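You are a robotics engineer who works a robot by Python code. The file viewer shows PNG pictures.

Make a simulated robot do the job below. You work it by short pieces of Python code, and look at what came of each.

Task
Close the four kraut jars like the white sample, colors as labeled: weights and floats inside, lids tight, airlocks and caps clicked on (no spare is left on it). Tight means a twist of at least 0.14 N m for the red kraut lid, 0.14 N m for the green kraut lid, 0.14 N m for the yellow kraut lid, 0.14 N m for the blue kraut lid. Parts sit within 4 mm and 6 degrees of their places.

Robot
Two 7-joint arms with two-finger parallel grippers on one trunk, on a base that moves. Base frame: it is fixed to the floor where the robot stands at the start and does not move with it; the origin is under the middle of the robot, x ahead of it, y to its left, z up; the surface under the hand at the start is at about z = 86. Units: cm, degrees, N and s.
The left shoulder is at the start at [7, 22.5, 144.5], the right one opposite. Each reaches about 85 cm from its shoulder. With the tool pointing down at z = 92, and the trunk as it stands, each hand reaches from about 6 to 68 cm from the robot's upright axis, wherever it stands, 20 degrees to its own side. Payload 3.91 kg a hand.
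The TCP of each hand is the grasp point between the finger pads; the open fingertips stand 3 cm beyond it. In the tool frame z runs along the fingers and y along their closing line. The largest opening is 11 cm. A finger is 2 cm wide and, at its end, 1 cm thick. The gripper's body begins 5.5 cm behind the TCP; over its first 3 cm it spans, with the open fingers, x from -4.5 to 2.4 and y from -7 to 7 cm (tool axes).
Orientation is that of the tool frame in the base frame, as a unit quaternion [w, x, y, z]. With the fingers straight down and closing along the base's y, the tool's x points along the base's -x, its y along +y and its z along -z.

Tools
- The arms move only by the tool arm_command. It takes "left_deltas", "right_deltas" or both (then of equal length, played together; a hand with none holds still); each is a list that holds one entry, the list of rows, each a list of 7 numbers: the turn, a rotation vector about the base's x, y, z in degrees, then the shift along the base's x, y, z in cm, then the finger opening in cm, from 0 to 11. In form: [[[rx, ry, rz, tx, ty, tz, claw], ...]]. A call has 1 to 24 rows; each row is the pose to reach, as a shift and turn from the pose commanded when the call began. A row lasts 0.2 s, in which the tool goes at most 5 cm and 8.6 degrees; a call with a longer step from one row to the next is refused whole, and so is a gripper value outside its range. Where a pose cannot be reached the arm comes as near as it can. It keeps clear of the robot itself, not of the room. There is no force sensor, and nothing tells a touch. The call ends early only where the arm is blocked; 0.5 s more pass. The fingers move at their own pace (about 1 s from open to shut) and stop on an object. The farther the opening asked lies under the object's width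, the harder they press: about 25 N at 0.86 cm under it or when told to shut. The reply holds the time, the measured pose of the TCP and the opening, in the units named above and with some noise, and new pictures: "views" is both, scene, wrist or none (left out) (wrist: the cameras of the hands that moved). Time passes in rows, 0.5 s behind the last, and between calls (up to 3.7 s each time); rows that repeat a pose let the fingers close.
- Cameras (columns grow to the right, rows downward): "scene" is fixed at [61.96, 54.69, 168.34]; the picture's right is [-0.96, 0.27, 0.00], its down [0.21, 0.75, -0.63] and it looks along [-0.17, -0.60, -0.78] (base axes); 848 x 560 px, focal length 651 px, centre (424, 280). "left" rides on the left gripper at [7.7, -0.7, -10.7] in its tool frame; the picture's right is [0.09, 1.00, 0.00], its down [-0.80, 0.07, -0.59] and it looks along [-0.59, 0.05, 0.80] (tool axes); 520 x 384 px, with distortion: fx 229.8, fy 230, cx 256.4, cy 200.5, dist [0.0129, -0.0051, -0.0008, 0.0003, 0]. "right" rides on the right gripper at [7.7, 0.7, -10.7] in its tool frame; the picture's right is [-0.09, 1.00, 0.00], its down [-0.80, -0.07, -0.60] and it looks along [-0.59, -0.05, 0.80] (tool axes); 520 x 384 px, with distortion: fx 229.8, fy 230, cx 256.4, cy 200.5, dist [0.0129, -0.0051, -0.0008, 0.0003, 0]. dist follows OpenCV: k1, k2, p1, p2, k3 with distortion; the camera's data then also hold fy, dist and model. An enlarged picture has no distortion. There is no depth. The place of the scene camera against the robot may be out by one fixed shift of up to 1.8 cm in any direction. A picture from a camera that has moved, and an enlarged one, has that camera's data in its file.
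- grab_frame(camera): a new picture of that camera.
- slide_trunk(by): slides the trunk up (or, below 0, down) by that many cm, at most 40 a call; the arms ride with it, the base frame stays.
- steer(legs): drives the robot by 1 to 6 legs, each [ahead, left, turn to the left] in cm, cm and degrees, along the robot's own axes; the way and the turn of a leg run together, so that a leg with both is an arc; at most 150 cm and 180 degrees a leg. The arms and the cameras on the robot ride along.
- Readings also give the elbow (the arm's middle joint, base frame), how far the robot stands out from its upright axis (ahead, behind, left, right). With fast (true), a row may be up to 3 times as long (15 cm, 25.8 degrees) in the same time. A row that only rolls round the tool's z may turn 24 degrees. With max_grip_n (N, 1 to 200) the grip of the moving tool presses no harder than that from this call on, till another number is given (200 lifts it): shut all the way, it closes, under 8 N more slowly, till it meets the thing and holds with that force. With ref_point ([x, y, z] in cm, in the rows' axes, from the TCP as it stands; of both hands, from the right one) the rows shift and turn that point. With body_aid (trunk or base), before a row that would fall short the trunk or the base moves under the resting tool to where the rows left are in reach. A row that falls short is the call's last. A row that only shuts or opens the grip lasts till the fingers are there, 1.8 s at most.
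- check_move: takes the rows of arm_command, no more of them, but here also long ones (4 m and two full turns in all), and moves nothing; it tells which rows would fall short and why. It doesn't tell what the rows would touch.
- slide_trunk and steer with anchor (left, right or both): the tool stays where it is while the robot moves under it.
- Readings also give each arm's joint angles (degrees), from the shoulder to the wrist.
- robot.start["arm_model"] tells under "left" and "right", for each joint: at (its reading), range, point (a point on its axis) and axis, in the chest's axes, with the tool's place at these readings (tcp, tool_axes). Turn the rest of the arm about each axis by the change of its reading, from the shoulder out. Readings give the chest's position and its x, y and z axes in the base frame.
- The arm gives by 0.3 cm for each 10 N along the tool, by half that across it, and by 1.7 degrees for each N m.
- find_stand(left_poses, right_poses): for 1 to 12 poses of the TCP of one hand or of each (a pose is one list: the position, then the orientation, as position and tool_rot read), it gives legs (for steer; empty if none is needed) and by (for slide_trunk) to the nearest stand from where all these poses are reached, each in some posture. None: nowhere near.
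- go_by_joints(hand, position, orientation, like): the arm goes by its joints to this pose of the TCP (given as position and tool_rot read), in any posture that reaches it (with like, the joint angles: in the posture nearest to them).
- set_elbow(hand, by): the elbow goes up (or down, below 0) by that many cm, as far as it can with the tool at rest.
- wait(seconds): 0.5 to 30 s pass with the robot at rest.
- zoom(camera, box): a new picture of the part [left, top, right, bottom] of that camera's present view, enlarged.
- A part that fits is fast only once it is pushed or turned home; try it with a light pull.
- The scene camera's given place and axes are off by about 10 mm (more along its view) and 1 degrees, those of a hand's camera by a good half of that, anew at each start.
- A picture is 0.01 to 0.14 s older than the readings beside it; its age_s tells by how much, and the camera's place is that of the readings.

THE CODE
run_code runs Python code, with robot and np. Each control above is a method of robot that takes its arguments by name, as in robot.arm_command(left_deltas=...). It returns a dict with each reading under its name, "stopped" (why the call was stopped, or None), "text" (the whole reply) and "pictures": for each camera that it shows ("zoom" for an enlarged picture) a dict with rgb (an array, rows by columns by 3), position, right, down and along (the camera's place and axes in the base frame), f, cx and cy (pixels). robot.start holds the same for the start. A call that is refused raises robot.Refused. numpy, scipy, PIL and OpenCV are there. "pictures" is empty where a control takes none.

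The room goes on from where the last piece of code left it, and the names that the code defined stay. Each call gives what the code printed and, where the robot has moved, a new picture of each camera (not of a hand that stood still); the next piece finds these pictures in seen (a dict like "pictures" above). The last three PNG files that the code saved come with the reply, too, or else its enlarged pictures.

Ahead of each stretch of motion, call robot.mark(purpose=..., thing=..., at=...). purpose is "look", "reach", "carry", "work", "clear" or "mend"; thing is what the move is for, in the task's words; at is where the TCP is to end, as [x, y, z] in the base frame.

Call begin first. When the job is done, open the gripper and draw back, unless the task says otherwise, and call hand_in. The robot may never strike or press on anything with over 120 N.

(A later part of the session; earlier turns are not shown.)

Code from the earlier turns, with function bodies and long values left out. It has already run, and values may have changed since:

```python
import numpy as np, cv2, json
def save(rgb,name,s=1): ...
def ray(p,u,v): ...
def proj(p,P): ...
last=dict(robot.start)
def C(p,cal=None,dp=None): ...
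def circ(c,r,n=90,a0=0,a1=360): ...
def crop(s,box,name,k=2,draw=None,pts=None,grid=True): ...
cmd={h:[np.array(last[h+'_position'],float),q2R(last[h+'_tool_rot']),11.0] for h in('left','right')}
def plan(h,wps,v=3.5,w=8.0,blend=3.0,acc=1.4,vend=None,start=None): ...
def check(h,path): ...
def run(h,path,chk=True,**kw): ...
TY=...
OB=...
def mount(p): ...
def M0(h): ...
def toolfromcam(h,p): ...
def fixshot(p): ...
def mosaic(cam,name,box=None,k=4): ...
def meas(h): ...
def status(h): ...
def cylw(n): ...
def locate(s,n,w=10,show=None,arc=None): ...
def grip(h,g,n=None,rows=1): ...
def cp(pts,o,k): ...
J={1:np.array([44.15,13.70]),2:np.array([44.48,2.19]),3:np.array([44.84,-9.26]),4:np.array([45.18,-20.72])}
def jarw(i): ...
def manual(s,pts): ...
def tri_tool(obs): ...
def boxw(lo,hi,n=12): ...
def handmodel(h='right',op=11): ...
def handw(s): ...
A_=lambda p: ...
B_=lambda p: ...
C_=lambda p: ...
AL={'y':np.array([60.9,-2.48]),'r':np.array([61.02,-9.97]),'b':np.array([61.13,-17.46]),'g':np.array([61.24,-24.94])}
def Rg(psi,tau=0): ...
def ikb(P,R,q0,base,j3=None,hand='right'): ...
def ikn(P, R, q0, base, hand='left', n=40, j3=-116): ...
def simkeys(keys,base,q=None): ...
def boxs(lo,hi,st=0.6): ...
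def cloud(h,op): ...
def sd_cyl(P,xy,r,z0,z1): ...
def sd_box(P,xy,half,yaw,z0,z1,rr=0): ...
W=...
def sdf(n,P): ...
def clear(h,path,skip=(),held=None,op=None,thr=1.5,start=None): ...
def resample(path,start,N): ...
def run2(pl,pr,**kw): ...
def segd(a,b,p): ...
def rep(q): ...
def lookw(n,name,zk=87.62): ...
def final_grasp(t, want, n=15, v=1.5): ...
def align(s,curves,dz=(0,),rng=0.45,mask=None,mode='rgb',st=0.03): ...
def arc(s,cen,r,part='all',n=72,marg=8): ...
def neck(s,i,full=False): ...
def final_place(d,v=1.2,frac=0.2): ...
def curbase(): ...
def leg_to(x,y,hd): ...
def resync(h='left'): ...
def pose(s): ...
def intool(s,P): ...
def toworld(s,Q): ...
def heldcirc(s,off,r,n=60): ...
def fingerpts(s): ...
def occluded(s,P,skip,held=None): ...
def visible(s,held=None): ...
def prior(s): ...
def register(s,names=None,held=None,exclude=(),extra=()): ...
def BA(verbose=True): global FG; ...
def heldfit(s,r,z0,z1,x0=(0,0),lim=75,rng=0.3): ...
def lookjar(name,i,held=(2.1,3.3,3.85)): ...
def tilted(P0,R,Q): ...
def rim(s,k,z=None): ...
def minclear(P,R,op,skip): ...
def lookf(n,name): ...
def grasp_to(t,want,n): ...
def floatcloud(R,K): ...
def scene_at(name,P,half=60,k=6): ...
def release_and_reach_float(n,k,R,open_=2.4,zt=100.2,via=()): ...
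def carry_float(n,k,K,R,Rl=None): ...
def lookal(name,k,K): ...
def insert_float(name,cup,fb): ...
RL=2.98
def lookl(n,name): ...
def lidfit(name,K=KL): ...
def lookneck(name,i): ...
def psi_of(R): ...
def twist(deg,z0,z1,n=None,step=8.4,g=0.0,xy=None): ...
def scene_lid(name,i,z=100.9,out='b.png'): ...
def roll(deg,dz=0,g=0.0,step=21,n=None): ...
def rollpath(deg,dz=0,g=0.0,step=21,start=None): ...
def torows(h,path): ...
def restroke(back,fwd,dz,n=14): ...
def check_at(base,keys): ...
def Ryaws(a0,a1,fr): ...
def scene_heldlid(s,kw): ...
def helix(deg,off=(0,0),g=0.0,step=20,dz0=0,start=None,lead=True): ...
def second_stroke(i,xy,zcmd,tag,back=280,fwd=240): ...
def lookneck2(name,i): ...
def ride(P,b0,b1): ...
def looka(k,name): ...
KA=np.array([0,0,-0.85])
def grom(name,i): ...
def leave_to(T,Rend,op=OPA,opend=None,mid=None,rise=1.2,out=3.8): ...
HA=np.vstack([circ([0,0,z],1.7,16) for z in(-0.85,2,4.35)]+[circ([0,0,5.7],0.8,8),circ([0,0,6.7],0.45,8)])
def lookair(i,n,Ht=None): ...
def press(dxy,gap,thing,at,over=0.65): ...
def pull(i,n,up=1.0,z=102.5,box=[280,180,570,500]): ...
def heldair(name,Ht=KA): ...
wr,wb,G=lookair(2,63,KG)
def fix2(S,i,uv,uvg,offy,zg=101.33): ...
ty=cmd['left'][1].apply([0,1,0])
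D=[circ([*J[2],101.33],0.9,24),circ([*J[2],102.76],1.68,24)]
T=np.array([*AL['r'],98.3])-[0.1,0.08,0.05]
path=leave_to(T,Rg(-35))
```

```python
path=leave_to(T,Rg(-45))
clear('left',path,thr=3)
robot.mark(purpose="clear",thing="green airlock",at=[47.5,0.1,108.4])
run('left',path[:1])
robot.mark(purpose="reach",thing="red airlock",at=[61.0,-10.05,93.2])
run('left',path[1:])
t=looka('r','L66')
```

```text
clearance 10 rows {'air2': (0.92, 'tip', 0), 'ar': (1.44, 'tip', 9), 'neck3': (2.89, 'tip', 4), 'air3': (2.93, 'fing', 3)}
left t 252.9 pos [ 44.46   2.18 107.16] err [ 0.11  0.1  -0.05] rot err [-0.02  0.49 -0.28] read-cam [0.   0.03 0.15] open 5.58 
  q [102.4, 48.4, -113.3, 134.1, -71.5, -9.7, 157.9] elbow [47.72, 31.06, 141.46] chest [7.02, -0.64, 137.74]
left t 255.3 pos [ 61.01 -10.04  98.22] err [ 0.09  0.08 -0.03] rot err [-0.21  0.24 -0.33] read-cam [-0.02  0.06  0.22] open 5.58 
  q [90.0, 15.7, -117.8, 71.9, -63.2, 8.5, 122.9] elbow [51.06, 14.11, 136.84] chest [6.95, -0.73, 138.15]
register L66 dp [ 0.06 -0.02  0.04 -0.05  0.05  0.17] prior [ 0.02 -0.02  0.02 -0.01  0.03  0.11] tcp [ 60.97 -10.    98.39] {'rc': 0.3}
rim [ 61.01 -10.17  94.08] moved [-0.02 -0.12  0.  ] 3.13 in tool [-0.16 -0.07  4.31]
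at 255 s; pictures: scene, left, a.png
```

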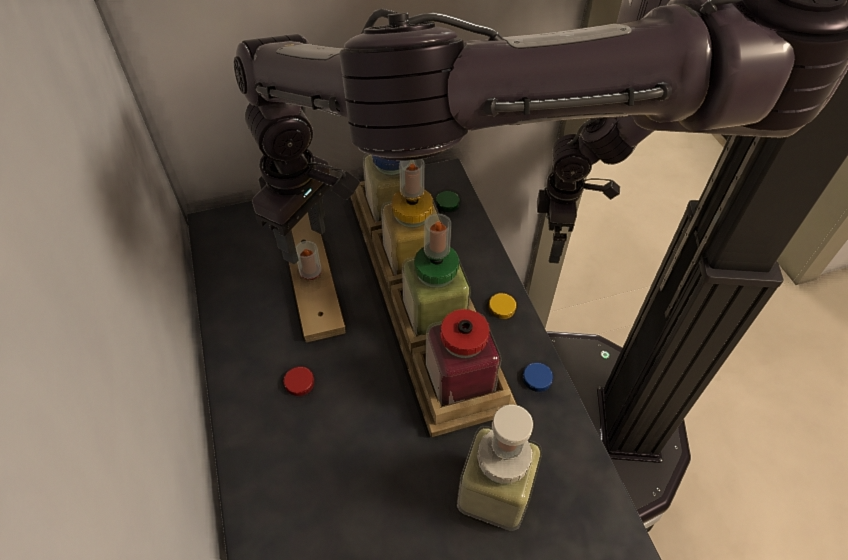

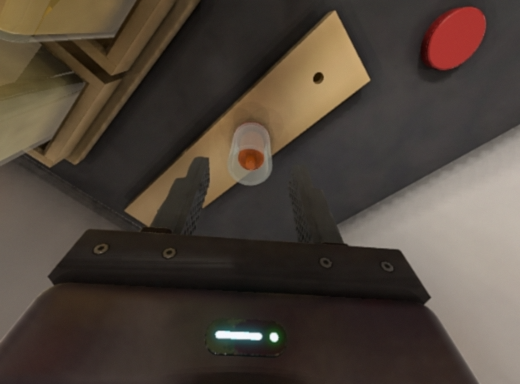

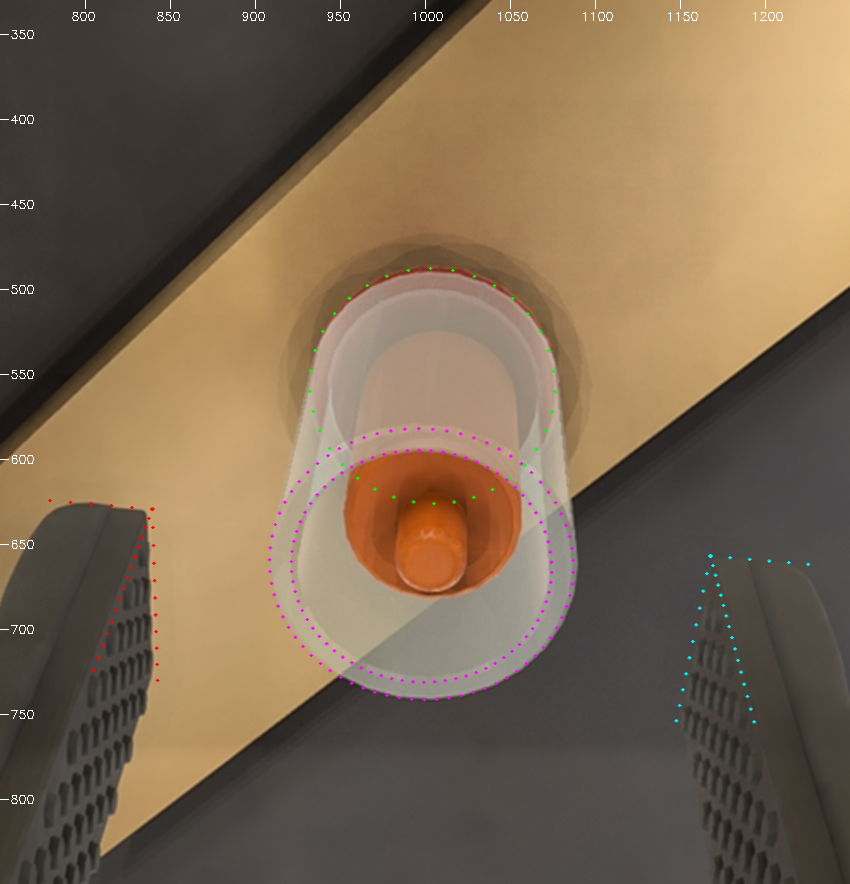

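```python
grasp_to(t,KA,24);assert 3.1<last['left_opening']<3.5
W.pop('ar')
p,R,g=cmd['left'];R2=Rg(-58)
T=np.array([*J[1],108.5])-[0.12,0.12,0]
wp=[(p+[0,0,5.5],None,0),([56.5,0,106],None,0),([50.5,10.5,110],R2,0),(T+[1.5,-0.4,1.3],R2,0),(T+[0,0,0.7],R2,0),(T,R2,0)]
path=plan('left',wp,v=3.8,blend=3)
clear('left',path,held=HA,op=3.3,thr=4,skip=('board',));print(check('left',path),len(path));print(np.array([r[0] for r in path]))
```

```text
left t 257.6 pos [ 61.02 -10.1   93.09] err [0.03 0.18 0.  ] rot err [-0.08  0.34 -0.38] read-cam [-0.05 -0.15  0.09] open 3.21 
  q [83.6, 12.4, -119.4, 64.3, -59.4, 7.3, 120.2] elbow [50.33, 12.4, 133.77] chest [6.93, -0.71, 138.15]
clearance 13 rows {'grom1': (0.45, 'held', 12), 'neck1': (1.0, 'held', 12), 'table': (1.03, 'held', 0), 'jar1': (3.4, 'held', 12)}
every row is in reach 13
[[ 60.99 -10.29  94.37]
 [ 60.95 -10.21  96.85]
 [ 60.36  -8.84  99.55]
 [ 59.19  -6.16 101.56]
 [ 57.99  -3.42 103.54]
 [ 56.74  -0.66 105.42]
 [ 55.23   2.22 106.85]
 [ 53.54   5.18 107.97]
 [ 51.85   8.13 109.1 ]
 [ 49.72  10.7  109.84]
 [ 46.8   12.52 109.85]
 [ 44.56  13.48 109.41]
 [ 44.04  13.62 108.5 ]]
at 258 s; pictures: scene, left
```

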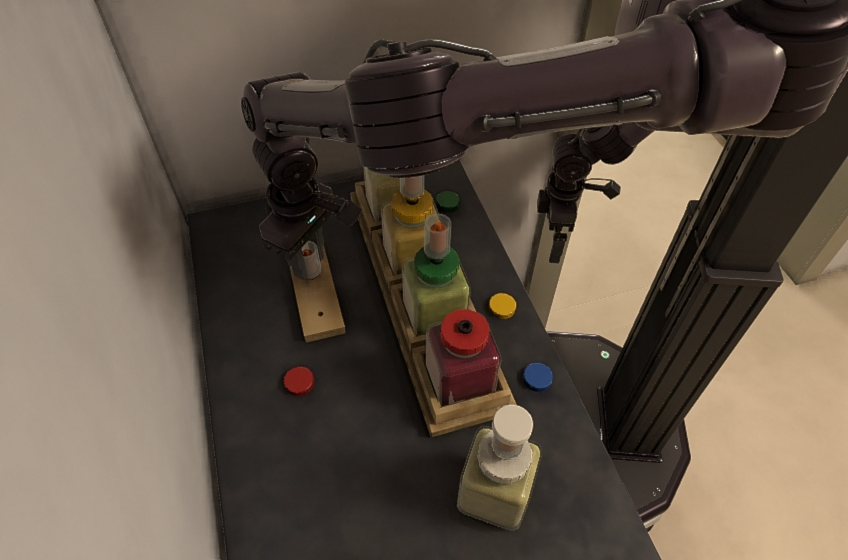

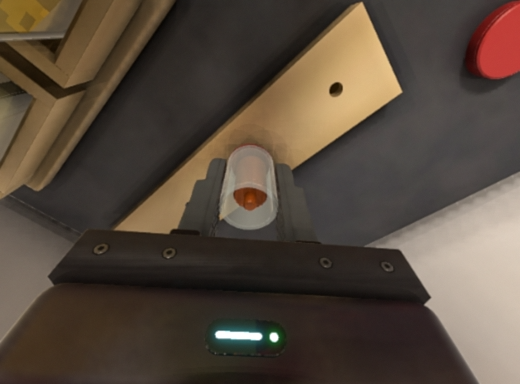

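```python
robot.mark(purpose="carry",thing="red airlock",at=[44.15,13.75,108.6])
run('left',path)
wr,wb,G=lookair(1,67,[0,0,-0.9])
ty=cmd['left'][1].apply([0,1,0]);print((wr-G)@ty,(wb-G)@ty)
```

```text
left t 261.3 pos [ 44.32  13.6  108.5 ] err [ 0.28 -0.02  0.  ] rot err [ 0.2   0.35 -0.31] read-cam [-0.03  0.02  0.16] open 3.21 
  q [111.4, 73.2, -121.0, 139.1, -78.7, -3.6, 115.5] elbow [40.11, 41.27, 140.66] chest [7.04, -0.56, 138.2]
register L67 dp [-0.01  0.06 -0.09 -0.05  0.06  0.16] prior [-0.04  0.05  0.08 -0.01  0.01  0.08] tcp [ 44.27  13.66 108.66] {'rc': 0.2, 'bc': 0.5, 'yc': 0.8}
rim [ 44.27  13.64 109.56] 3.26 tool [-0.   -0.01 -0.9 ]  bottom [ 44.21  13.73 104.38] 5.9 tool [ 0.07 -0.    4.28]
grommet [ 44.14  13.7  101.33] 5.1
0.07638719059531328 0.06629913128631078
at 261 s; pictures: scene, left, a.png, b.png
```

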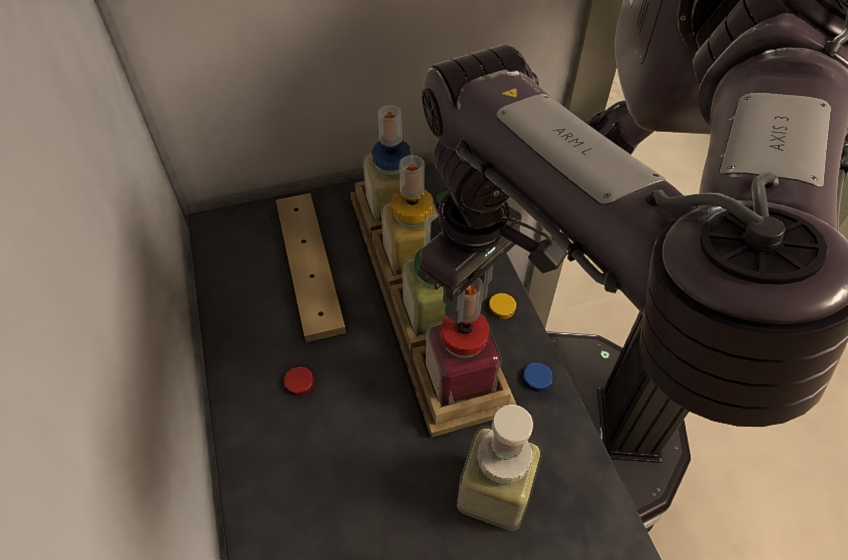

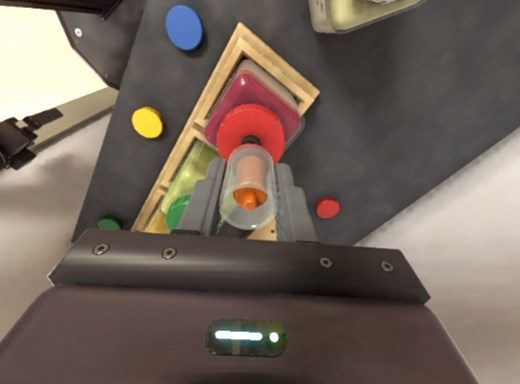

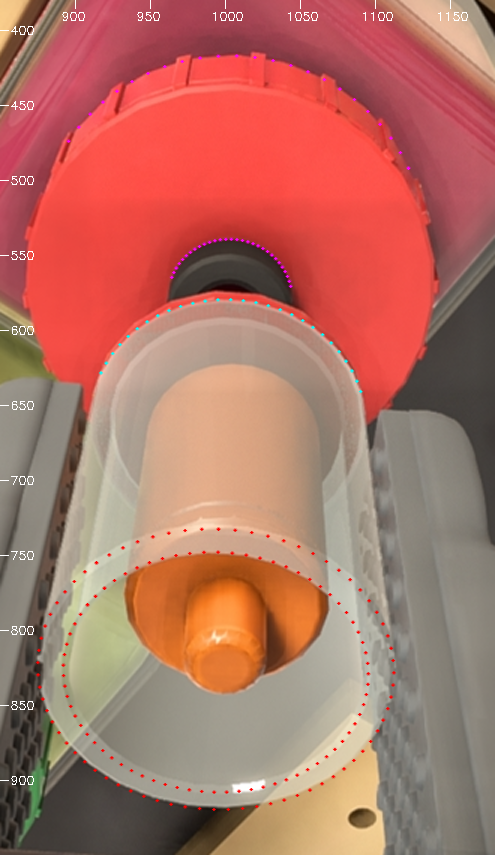

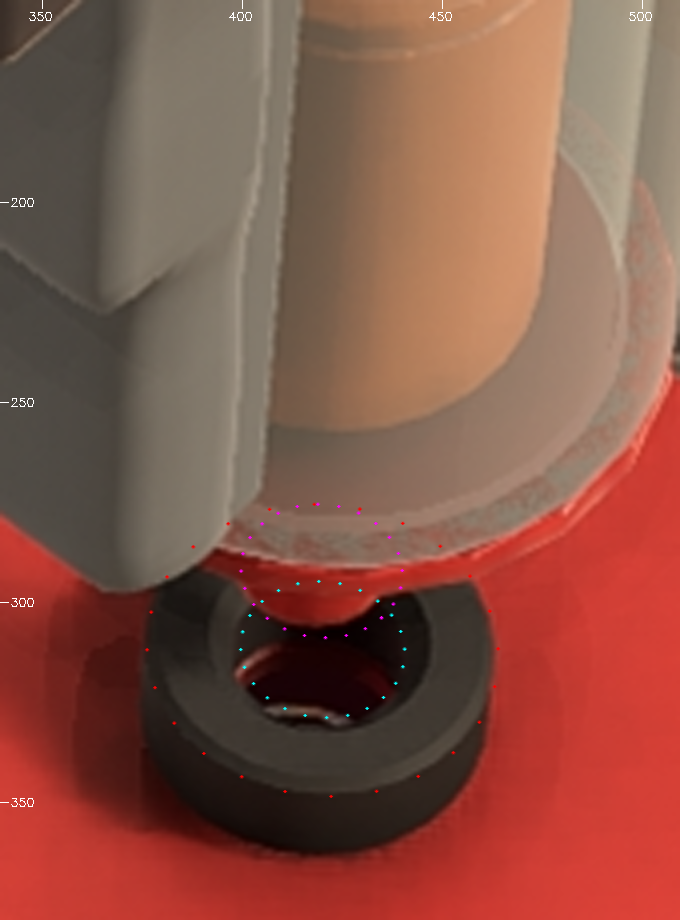

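```python
e=fix2('S67',1,(418,289),(419.4,312),0.07)
assert np.abs(e[:2]).max()<0.16 and 0.55<e[2]<0.95
press([-e[0],-e[1]],0.5*(e[2]+wb[2]-2.32-101.33),"red airlock",[44.15,13.75,107.0])
scene_at('S68',[*J[1],102.5])
D=[circ([*J[1],101.33],0.9,24),circ([*J[1],102.76],1.68,24)]
crop('S68',[280,180,570,500],'b.png',3,D)
```

```text
held part - seat [ 0.08 -0.    0.87] q0 [420.18 311.83]
left t 262.9 pos [ 44.17  13.75 107.03] err [0.21 0.13 0.88] rot err [ 0.27  0.02 -0.33] read-cam [ 0.07 -0.16 -0.14] open 3.21 
  q [108.4, 72.6, -122.2, 137.9, -76.4, -7.0, 114.5] elbow [40.43, 41.04, 140.25] chest [6.89, -0.57, 138.15]
at 263 s; pictures: scene, left, b.png
```

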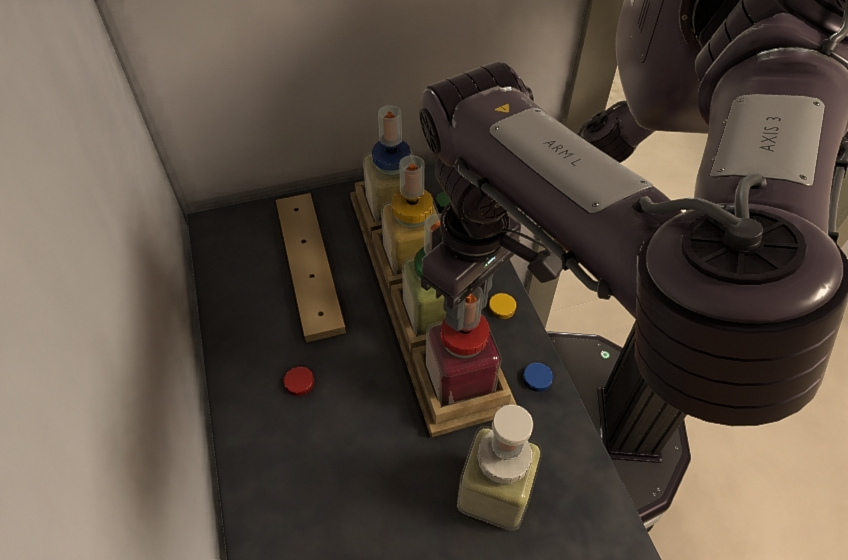

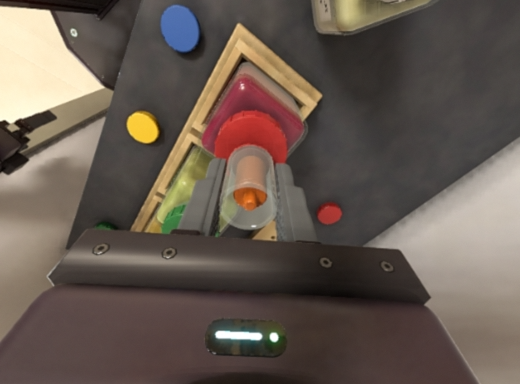

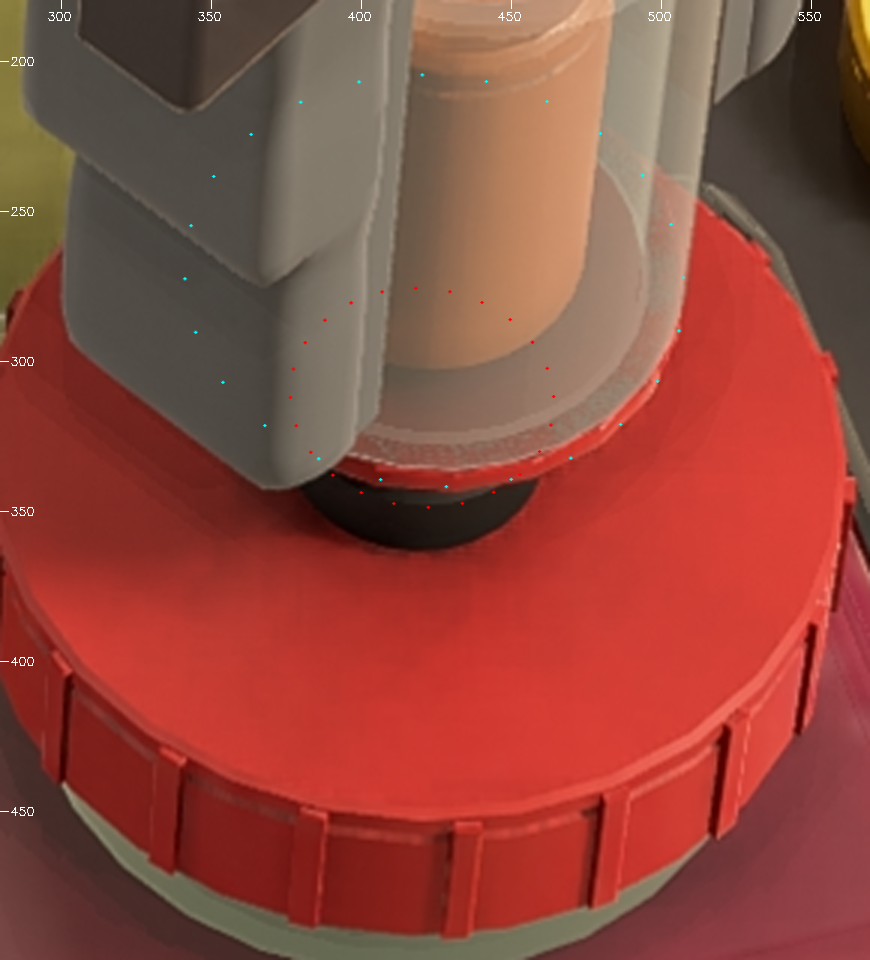

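```python
robot.mark(purpose="work",thing="red airlock",at=[44.15,13.75,107.3])
pull(1,69,up=1.1)
W['air1']=('c',J[1],1.7,101.3,108.0)
OPC=6.2
T=np.array([*OB['rc'][1:3],91.5])-[0.1,0.08,0.05]
path=leave_to(T,Rg(-50),opend=OPC,out=3.4,mid=[([56,8.5,103],Rg(-54),OPC)])
clear('left',path,thr=3);print(check('left',path+[(T-[0,0,2.3],Rg(-50),3)]),len(path));print(TY)
```

```text
left t 263.7 pos [ 44.15  13.68 107.03] err [ 0.19  0.06 -0.23] rot err [ 0.26  0.2  -0.32] read-cam [ 0.11 -0.09 -0.12] open 3.21 
  q [108.4, 72.8, -121.8, 138.3, -76.7, -6.8, 114.8] elbow [40.26, 40.91, 140.0] chest [7.14, -0.66, 138.12]
clearance 12 rows {'air1': (0.87, 'fing', 1), 'rc': (1.66, 'tip', 11), 'table': (2.45, 'tip', 11), 'air2': (2.93, 'fing', 3), 'board': (2.94, 'tip', 11)}
every row is in reach 12
{'grom': {'r': 0.9014688062774111, 'z0': 87.47090583442369, 'z1': 87.99545443175573, 'mode': 'max', 'pol': 1}, 'cap': {'r': 2.0658285689509572, 'z0': 85.87893491840403, 'z1': 86.93963817656748, 'mode': 'sat', 'pol': -1}, 'wt': {'r': 2.087078212184678, 'z0': 86.00346561384114, 'z1': 86.41380008692823, 'mode': 'lum', 'pol': -1}, 'flo': {'r': 1.0685581028441025, 'z0': 85.86999974685087, 'z1': 89.27984316074037, 'mode': 'sat', 'pol': -1}}
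at 264 s; pictures: scene, b.png
```

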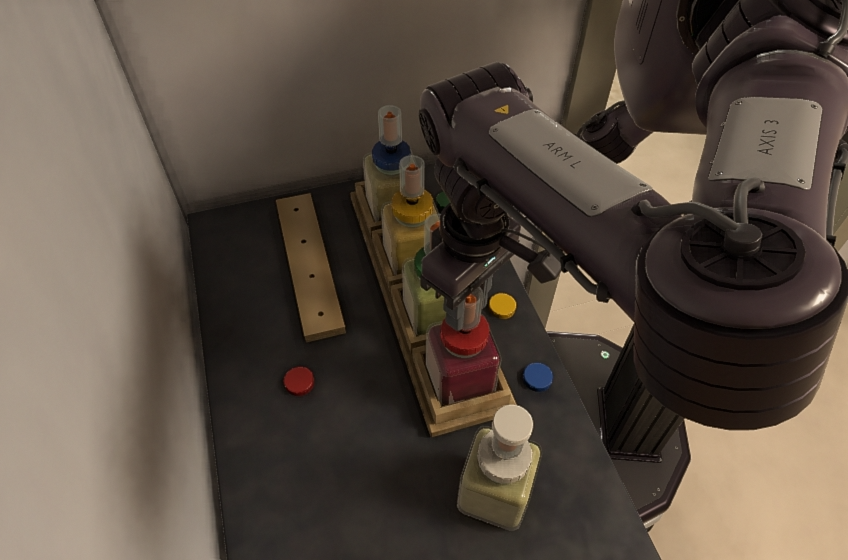

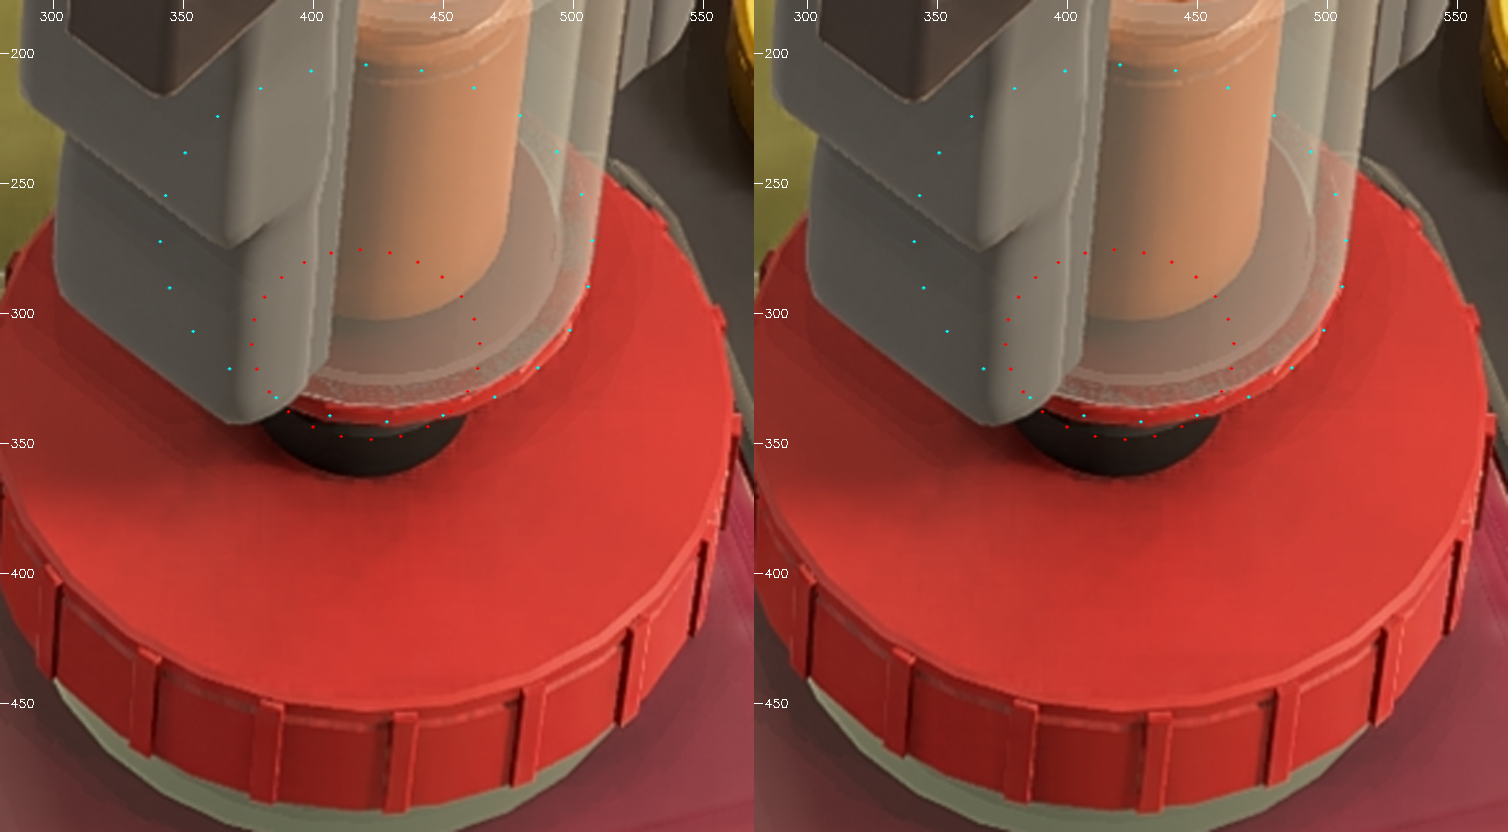

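```python
robot.mark(purpose="clear",thing="red airlock",at=[46,10.8,108.4])
run('left',path[:1])
robot.mark(purpose="reach",thing="red cap",at=[65.85,7.2,89.25])
run('left',path[1:])
ZC=TY['cap']['z1'];RC=TY['cap']['r']
def lookc(n,name):
    mosaic('left',name);register(name,extra=[n]);locate(name,n,6);x,y=OB[n][1:3]
    t=intool(name,[x,y,ZC]);print('cap top in tool',t)
    crop(name,[760,380,1240,820],'a.png',1.8,fingerpts(name)+[cylw(n)]);return t
t=lookc('rc','L70')
AR={}
def scene_air(i,name,z=107.92):
    scene_at(name,[*J[i],105.5]);x,y=J[i]
    d,v,P=align(name,[arc(name,[x,y,z],1.68,'far'),arc(name,[x,y,z],1.44,'far'),arc(name,[x,y,z],1.68,'near')],rng=0.3)
    q=proj(C(name),np.r_[x,y,z]+d)[0];o,dr=ray(C(name),*q);Pz=o+dr*(y-o[1])/dr[1];print(i,'rim',Pz,v);AR[i]=Pz
    return crop(name,[280,60,570,500],None,1.6,[P,circ([x,y,102.72],1.68,24)])
ims=[scene_air(i,'S70_%d'%i) for i in(1,2,3,4)];save(np.hstack(ims),'b.png')
```

```text
left t 264.8 pos [ 44.11  13.67 107.28] err [0.16 0.05 0.03] rot err [ 0.12  0.3  -0.38] read-cam [ 0.03 -0.02  0.14] open 5.66 
  q [108.8, 73.0, -121.5, 138.5, -77.2, -6.2, 114.9] elbow [40.43, 40.91, 139.98] chest [6.98, -0.61, 138.09]
left t 267.5 pos [65.9   7.05 91.43] err [ 0.16 -0.08 -0.02] rot err [-0.04  0.35 -0.47] read-cam [ 0.05  0.05 -0.05] open 6.12 
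  q [84.2, 35.5, -123.1, 71.7, -53.9, 6.4, 99.0] elbow [50.14, 24.47, 134.49] chest [7.03, -0.66, 138.1]
register L70 dp [ 0.05 -0.   -0.05  0.05  0.11 -0.  ] prior [ 0.04  0.   -0.05  0.02  0.02 -0.03] tcp [65.95  7.16 91.43] {'rc': 0.1}
rc [65.85  7.2 ] n 40 med 0.22
cap top in tool [ 0.08 -0.03  4.49]
1 rim [ 44.15  13.74 107.86] 3.45
2 rim [ 44.17   2.21 107.61] 0.88
3 rim [ 44.6   -9.31 108.1 ] 2.27
4 rim [ 45.14 -20.83 107.87] 2.49
at 267 s; pictures: scene, left, a.png, b.png
```

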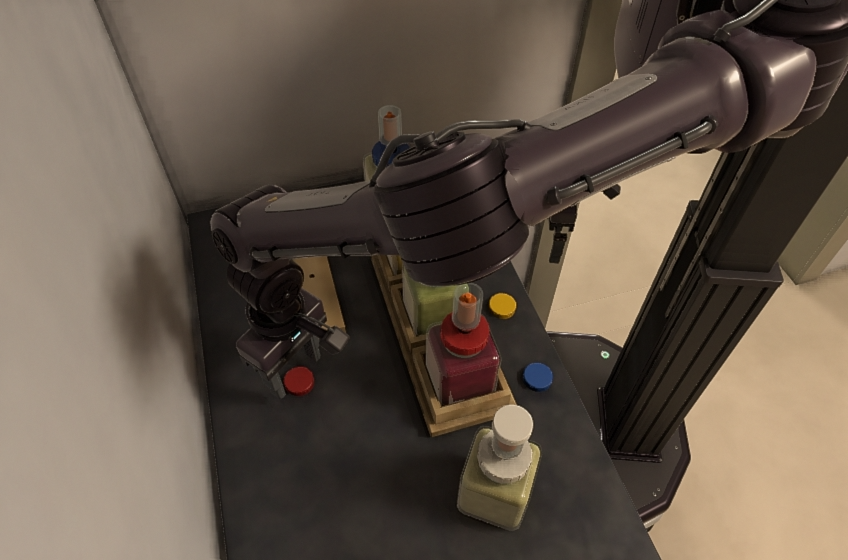

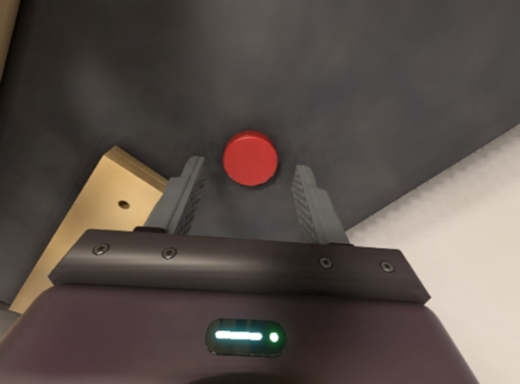

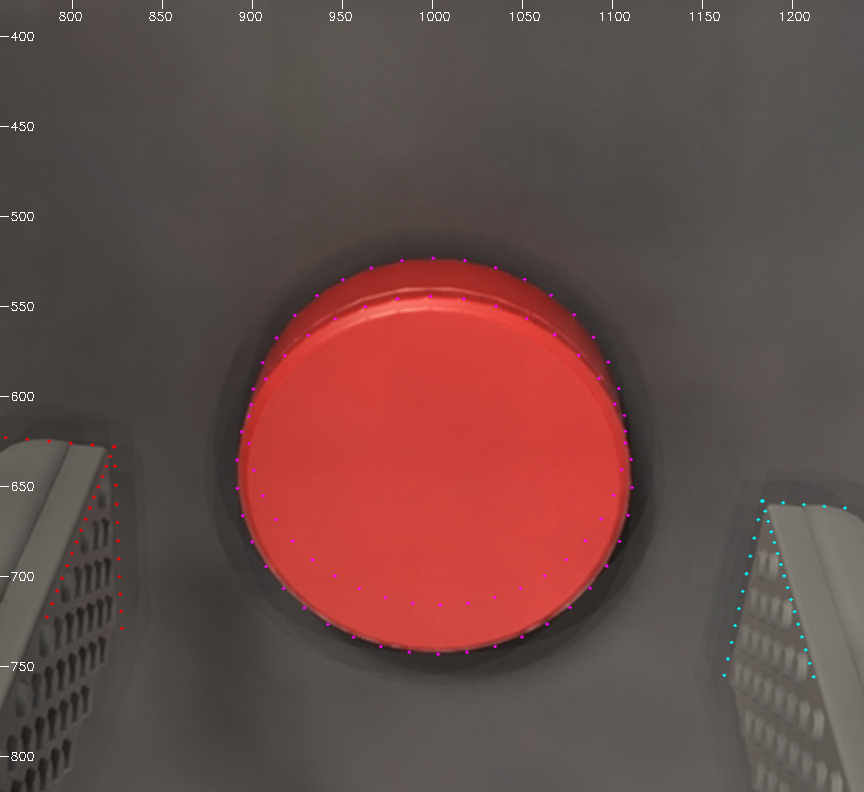

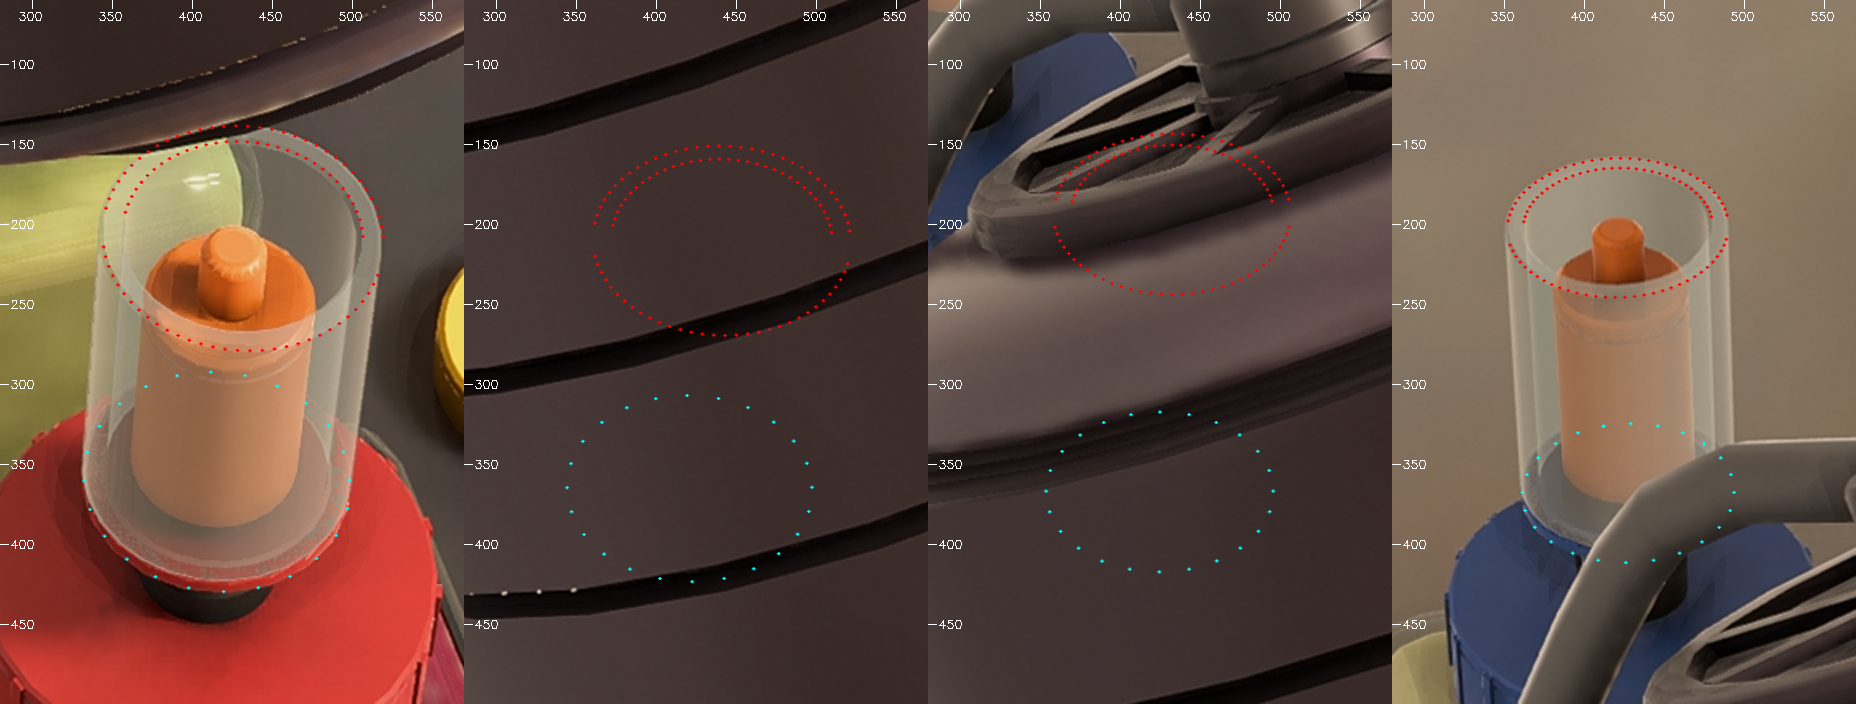

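```python
KC=np.array([0,0,2.27])
grasp_to(t,KC,24);assert 3.8<last['left_opening']<4.3
t2=lookc('rc','L71')
W.pop('rc')
HC=np.vstack([circ([0,0,z],2.1,20) for z in(2.27,3.35)]+[np.array([[0,0,3.35]])])
p,R,g=cmd['left'];R2=Rg(-58)
T=np.array([*J[1],107.87+3.33+0.6])-[0.18,0.05,0.08]
wp=[(p+[-0.5,0,5],None,0),([56,10.5,108],None,0),([49,12.7,113.2],R2,0),(T+[1.0,0,1.2],R2,0),(T+[0,0,0.6],R2,0),(T,R2,0)]
path=plan('left',wp,v=3.8,blend=3)
clear('left',path,held=HC,op=4.1,thr=4);print(check('left',path),len(path));print(np.array([r[0] for r in path]))
```

```text
left t 270.2 pos [65.82  7.3  89.31] err [0.15 0.13 0.08] rot err [ 0.    0.14 -0.26] read-cam [-0.09 -0.08 -0.06] open 3.97 
  q [82.6, 34.1, -124.9, 69.7, -50.9, 6.8, 99.7] elbow [50.33, 24.06, 133.27] chest [7.14, -0.72, 137.98]
register L71 dp [-0.07  0.03 -0.03 -0.01 -0.03 -0.02] prior [-0.08  0.03 -0.03 -0.05 -0.04 -0.03] tcp [65.81  7.26 89.29] {'rc': 0.7}
rc [65.84  7.2 ] n 41 med 0.74
cap top in tool [-0.07 -0.01  2.35]
clearance 12 rows {'air1': (0.37, 'held', 11), 'table': (0.53, 'held', 0), 'board': (3.3, 'fing', 0)}
every row is in reach 12
[[ 65.54   7.17  90.54]
 [ 65.2    7.21  93.09]
 [ 63.84   7.65  96.24]
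 [ 61.86   8.37  99.21]
 [ 59.88   9.09 102.18]
 [ 57.9    9.81 105.15]
 [ 55.73  10.57 107.92]
 [ 53.06  11.43 110.19]
 [ 50.22  12.32 112.27]
 [ 47.05  13.18 113.06]
 [ 44.59  13.68 112.68]
 [ 43.98  13.69 111.72]]
at 270 s; pictures: scene, left, a.png
```

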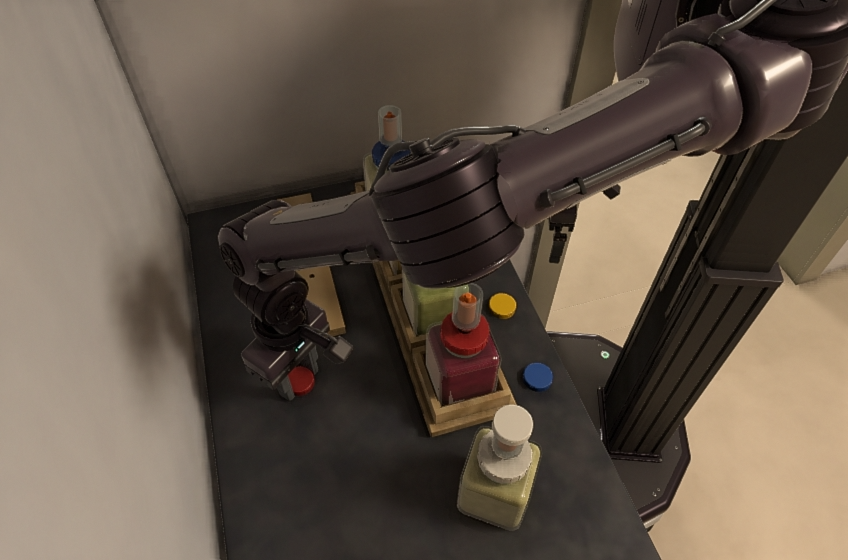

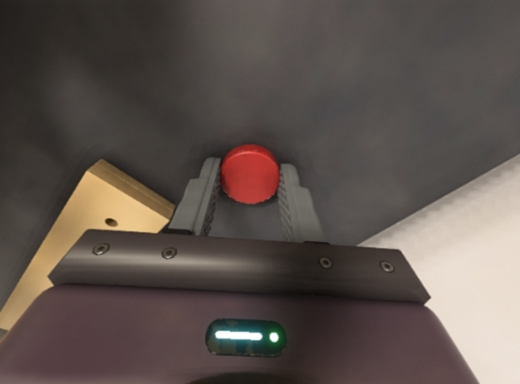

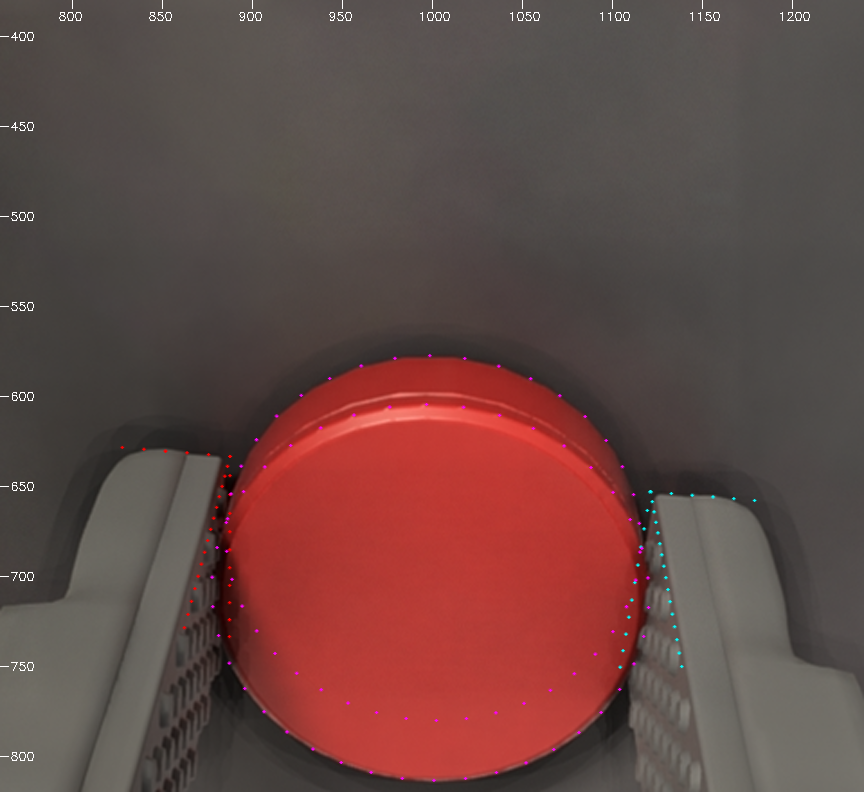

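```python
T=T+[0,0,0.1]
wp=[(p+[-0.5,0,5],None,0),([56,10.5,108.5],None,0),([49,12.7,113.4],R2,0),(T+[1.0,0,1.2],R2,0),(T+[0,0,0.6],R2,0),(T,R2,0)]
path=plan('left',wp,v=3.8,blend=3)
robot.mark(purpose="carry",thing="red cap",at=[44.15,13.75,111.9])
run('left',path)
ZRIM=107.87
def lookcap(i,n,Ht):
    L,S='L%d'%n,'S%d'%n;x,y=J[i]
    mosaic('left',L);register(L);scene_at(S,[x,y,107.5])
    w=toworld(L,Ht)
    d,v,P=align(L,[arc(L,w-[0,0,0.1],RC,(115,180)),arc(L,w-[0,0,1.06],RC,(0,55))],rng=0.2)
    cw=w+d
    d2,v2,P2=align(L,[arc(L,[x,y,102.71],1.68,(0,60)),arc(L,[x,y,100.8-1.57],RL,(0,60))],rng=0.3)
    G=np.r_[x,y,ZRIM]+d2;ty=cmd['left'][1].apply([0,1,0])
    print('cap top',cw,v,'tool',intool(L,cw),' cup',G,v2,'off along tool y',(cw-G)[:2]@ty[:2])
    crop(L,[840,330,1180,850],'a.png',1.7,[P,P2,circ(G,1.68,36)])
    crop(S,[290,100,560,420],'b.png',3,[circ([x,y,ZRIM],1.68,36),circ(cw-[0,0,1.06],RC,36)])
    return cw,G,(cw-G)[:2]@ty[:2]
cw,G,oy=lookcap(1,72,t2)
```

```text
left t 273.8 pos [ 44.2   13.67 111.75] err [ 0.22 -0.02 -0.07] rot err [-0.28  0.32 -0.34] read-cam [0.05 0.04 0.04] open 3.97 
  q [118.2, 74.4, -120.3, 141.5, -82.2, 2.5, 116.8] elbow [39.37, 41.83, 142.0] chest [7.01, -0.77, 138.34]
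register L72 dp [-0.06  0.02 -0.13 -0.    0.08  0.18] prior [ 0.02 -0.03 -0.03  0.02  0.02  0.02] tcp [ 44.2   13.74 111.93] {'bc': 0.5, 'yc': 1.0, 'gc': 0.3}
cap top [ 44.23  13.65 109.58] 5.16 tool [-0.09 -0.    2.35]  cup [ 44.14  13.71 107.87] 4.79 off along tool y 0.044078530429421774
at 274 s; pictures: scene, left, a.png, b.png
```

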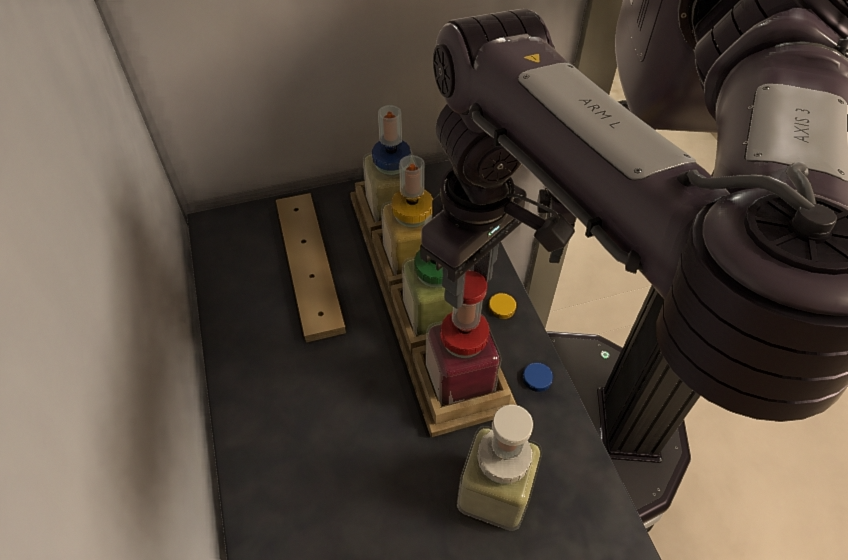

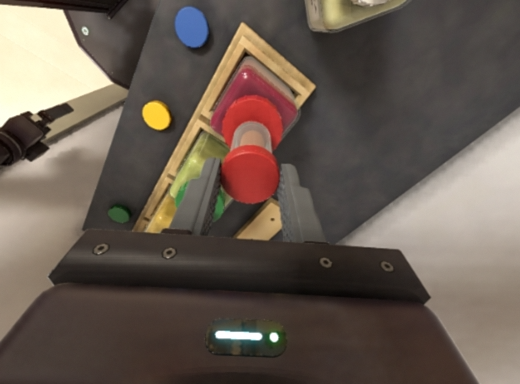

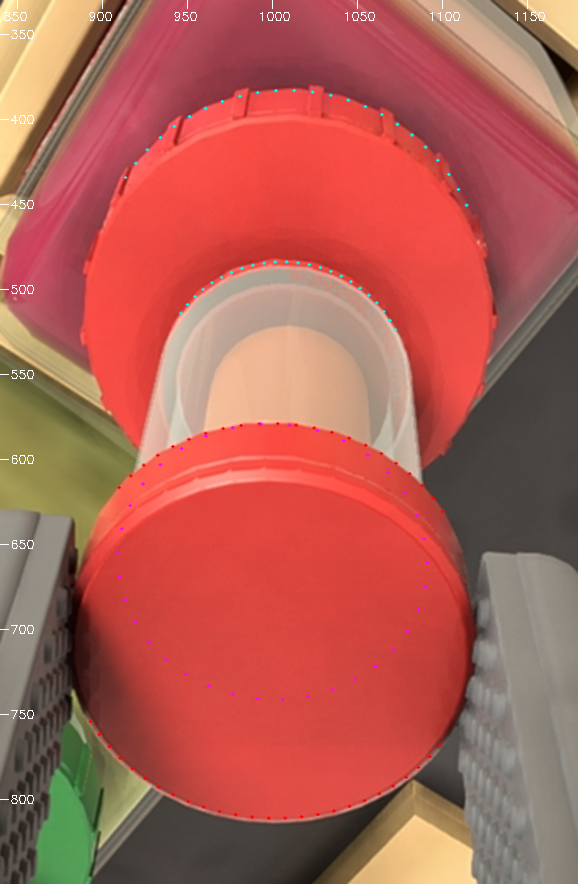

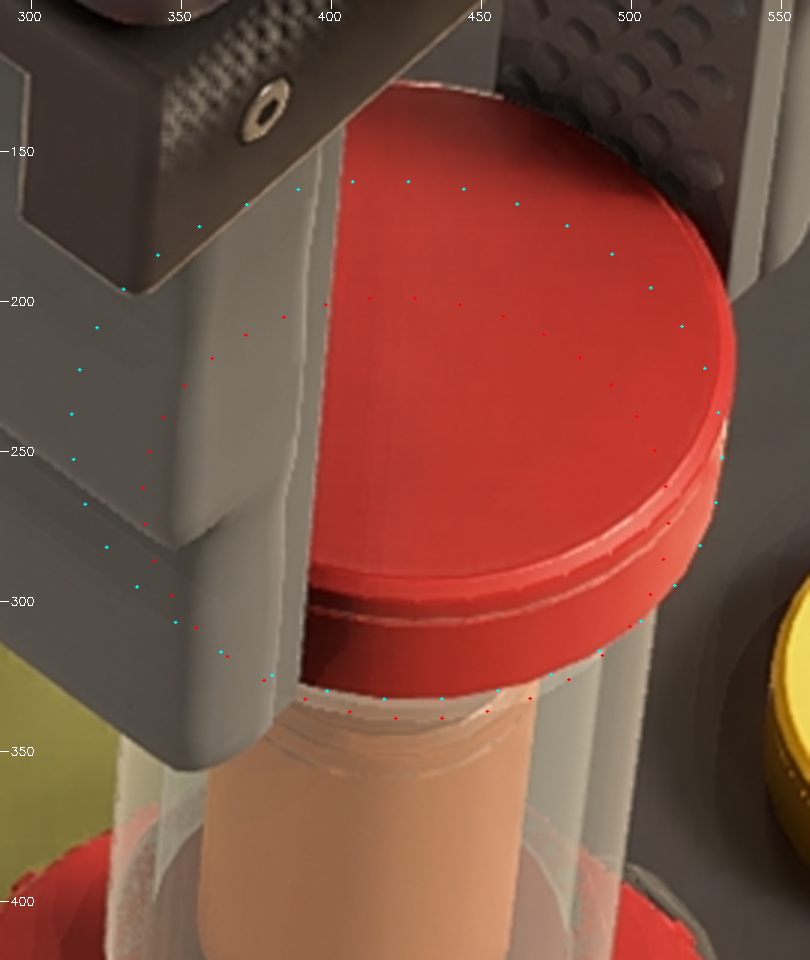

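```python
def scene_cap(S,cw,mask=None,rng=0.2):
    d,v,P=align(S,[arc(S,cw-[0,0,0.1],RC,(95,180)),arc(S,cw-[0,0,1.06],RC,(0,85))],rng=rng,mask=mask);return cw+d,v,P
def capoff(i,n,cw,oy,mask=None,ref=None):
    S='S%d'%n;c2,v,P=scene_cap(S,cw,mask);c=C(S);G0=np.r_[J[i],ZRIM] if ref is None else ref
    ty=cmd['left'][1].apply([0,1,0]);ty[2]=0;o=c['position'];dr=c2-o;s=(oy-(o-G0)@ty)/(dr@ty);e=o+s*dr-G0
    print('cap top - rim centre',e,v);crop(S,[290,100,560,420],'b.png',2.5,[P]);return e
e=capoff(1,72,cw,oy,mask=lambda q:q[:,0]>405,ref=AR[1])
# sample
scene_at('S72s',[44.4,29.57,103]);S='S72s'
dl,v,Pl=align(S,[arc(S,[44.35,29.5,98.85-1.57],RL,(0,70)),arc(S,[44.35,29.5,98.85-0.1],RL,(95,130))],rng=0.4);print(dl,v)
xy=np.array([44.35,29.5])+dl[:2]
c2,v,Pc=scene_cap(S,np.r_[xy,106.35],rng=0.4);o=C(S)['position'];dr=c2-o;print('sample cap top',o+dr*(xy[1]-o[1])/dr[1],v,xy)
db,v,Pb=align(S,[arc(S,np.r_[xy,100.76],1.68,(0,80))],rng=0.3);dr=np.r_[xy,100.76]+db-o;print('sample cup bottom',o+dr*(xy[1]-o[1])/dr[1],v)
crop(S,[200,50,650,560],'a.png',1.6,[Pl,Pc,Pb])
```

```text
cap top - rim centre [ 0.09 -0.05  1.78] 5.33
[0.03 0.01 0.  ] 4.91
sample cap top [ 44.4   29.51 106.31] 5.87 [44.38 29.51]
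sample cup bottom [ 44.44  29.51 100.88] 4.97
at 274 s; pictures: b.png, a.png
```

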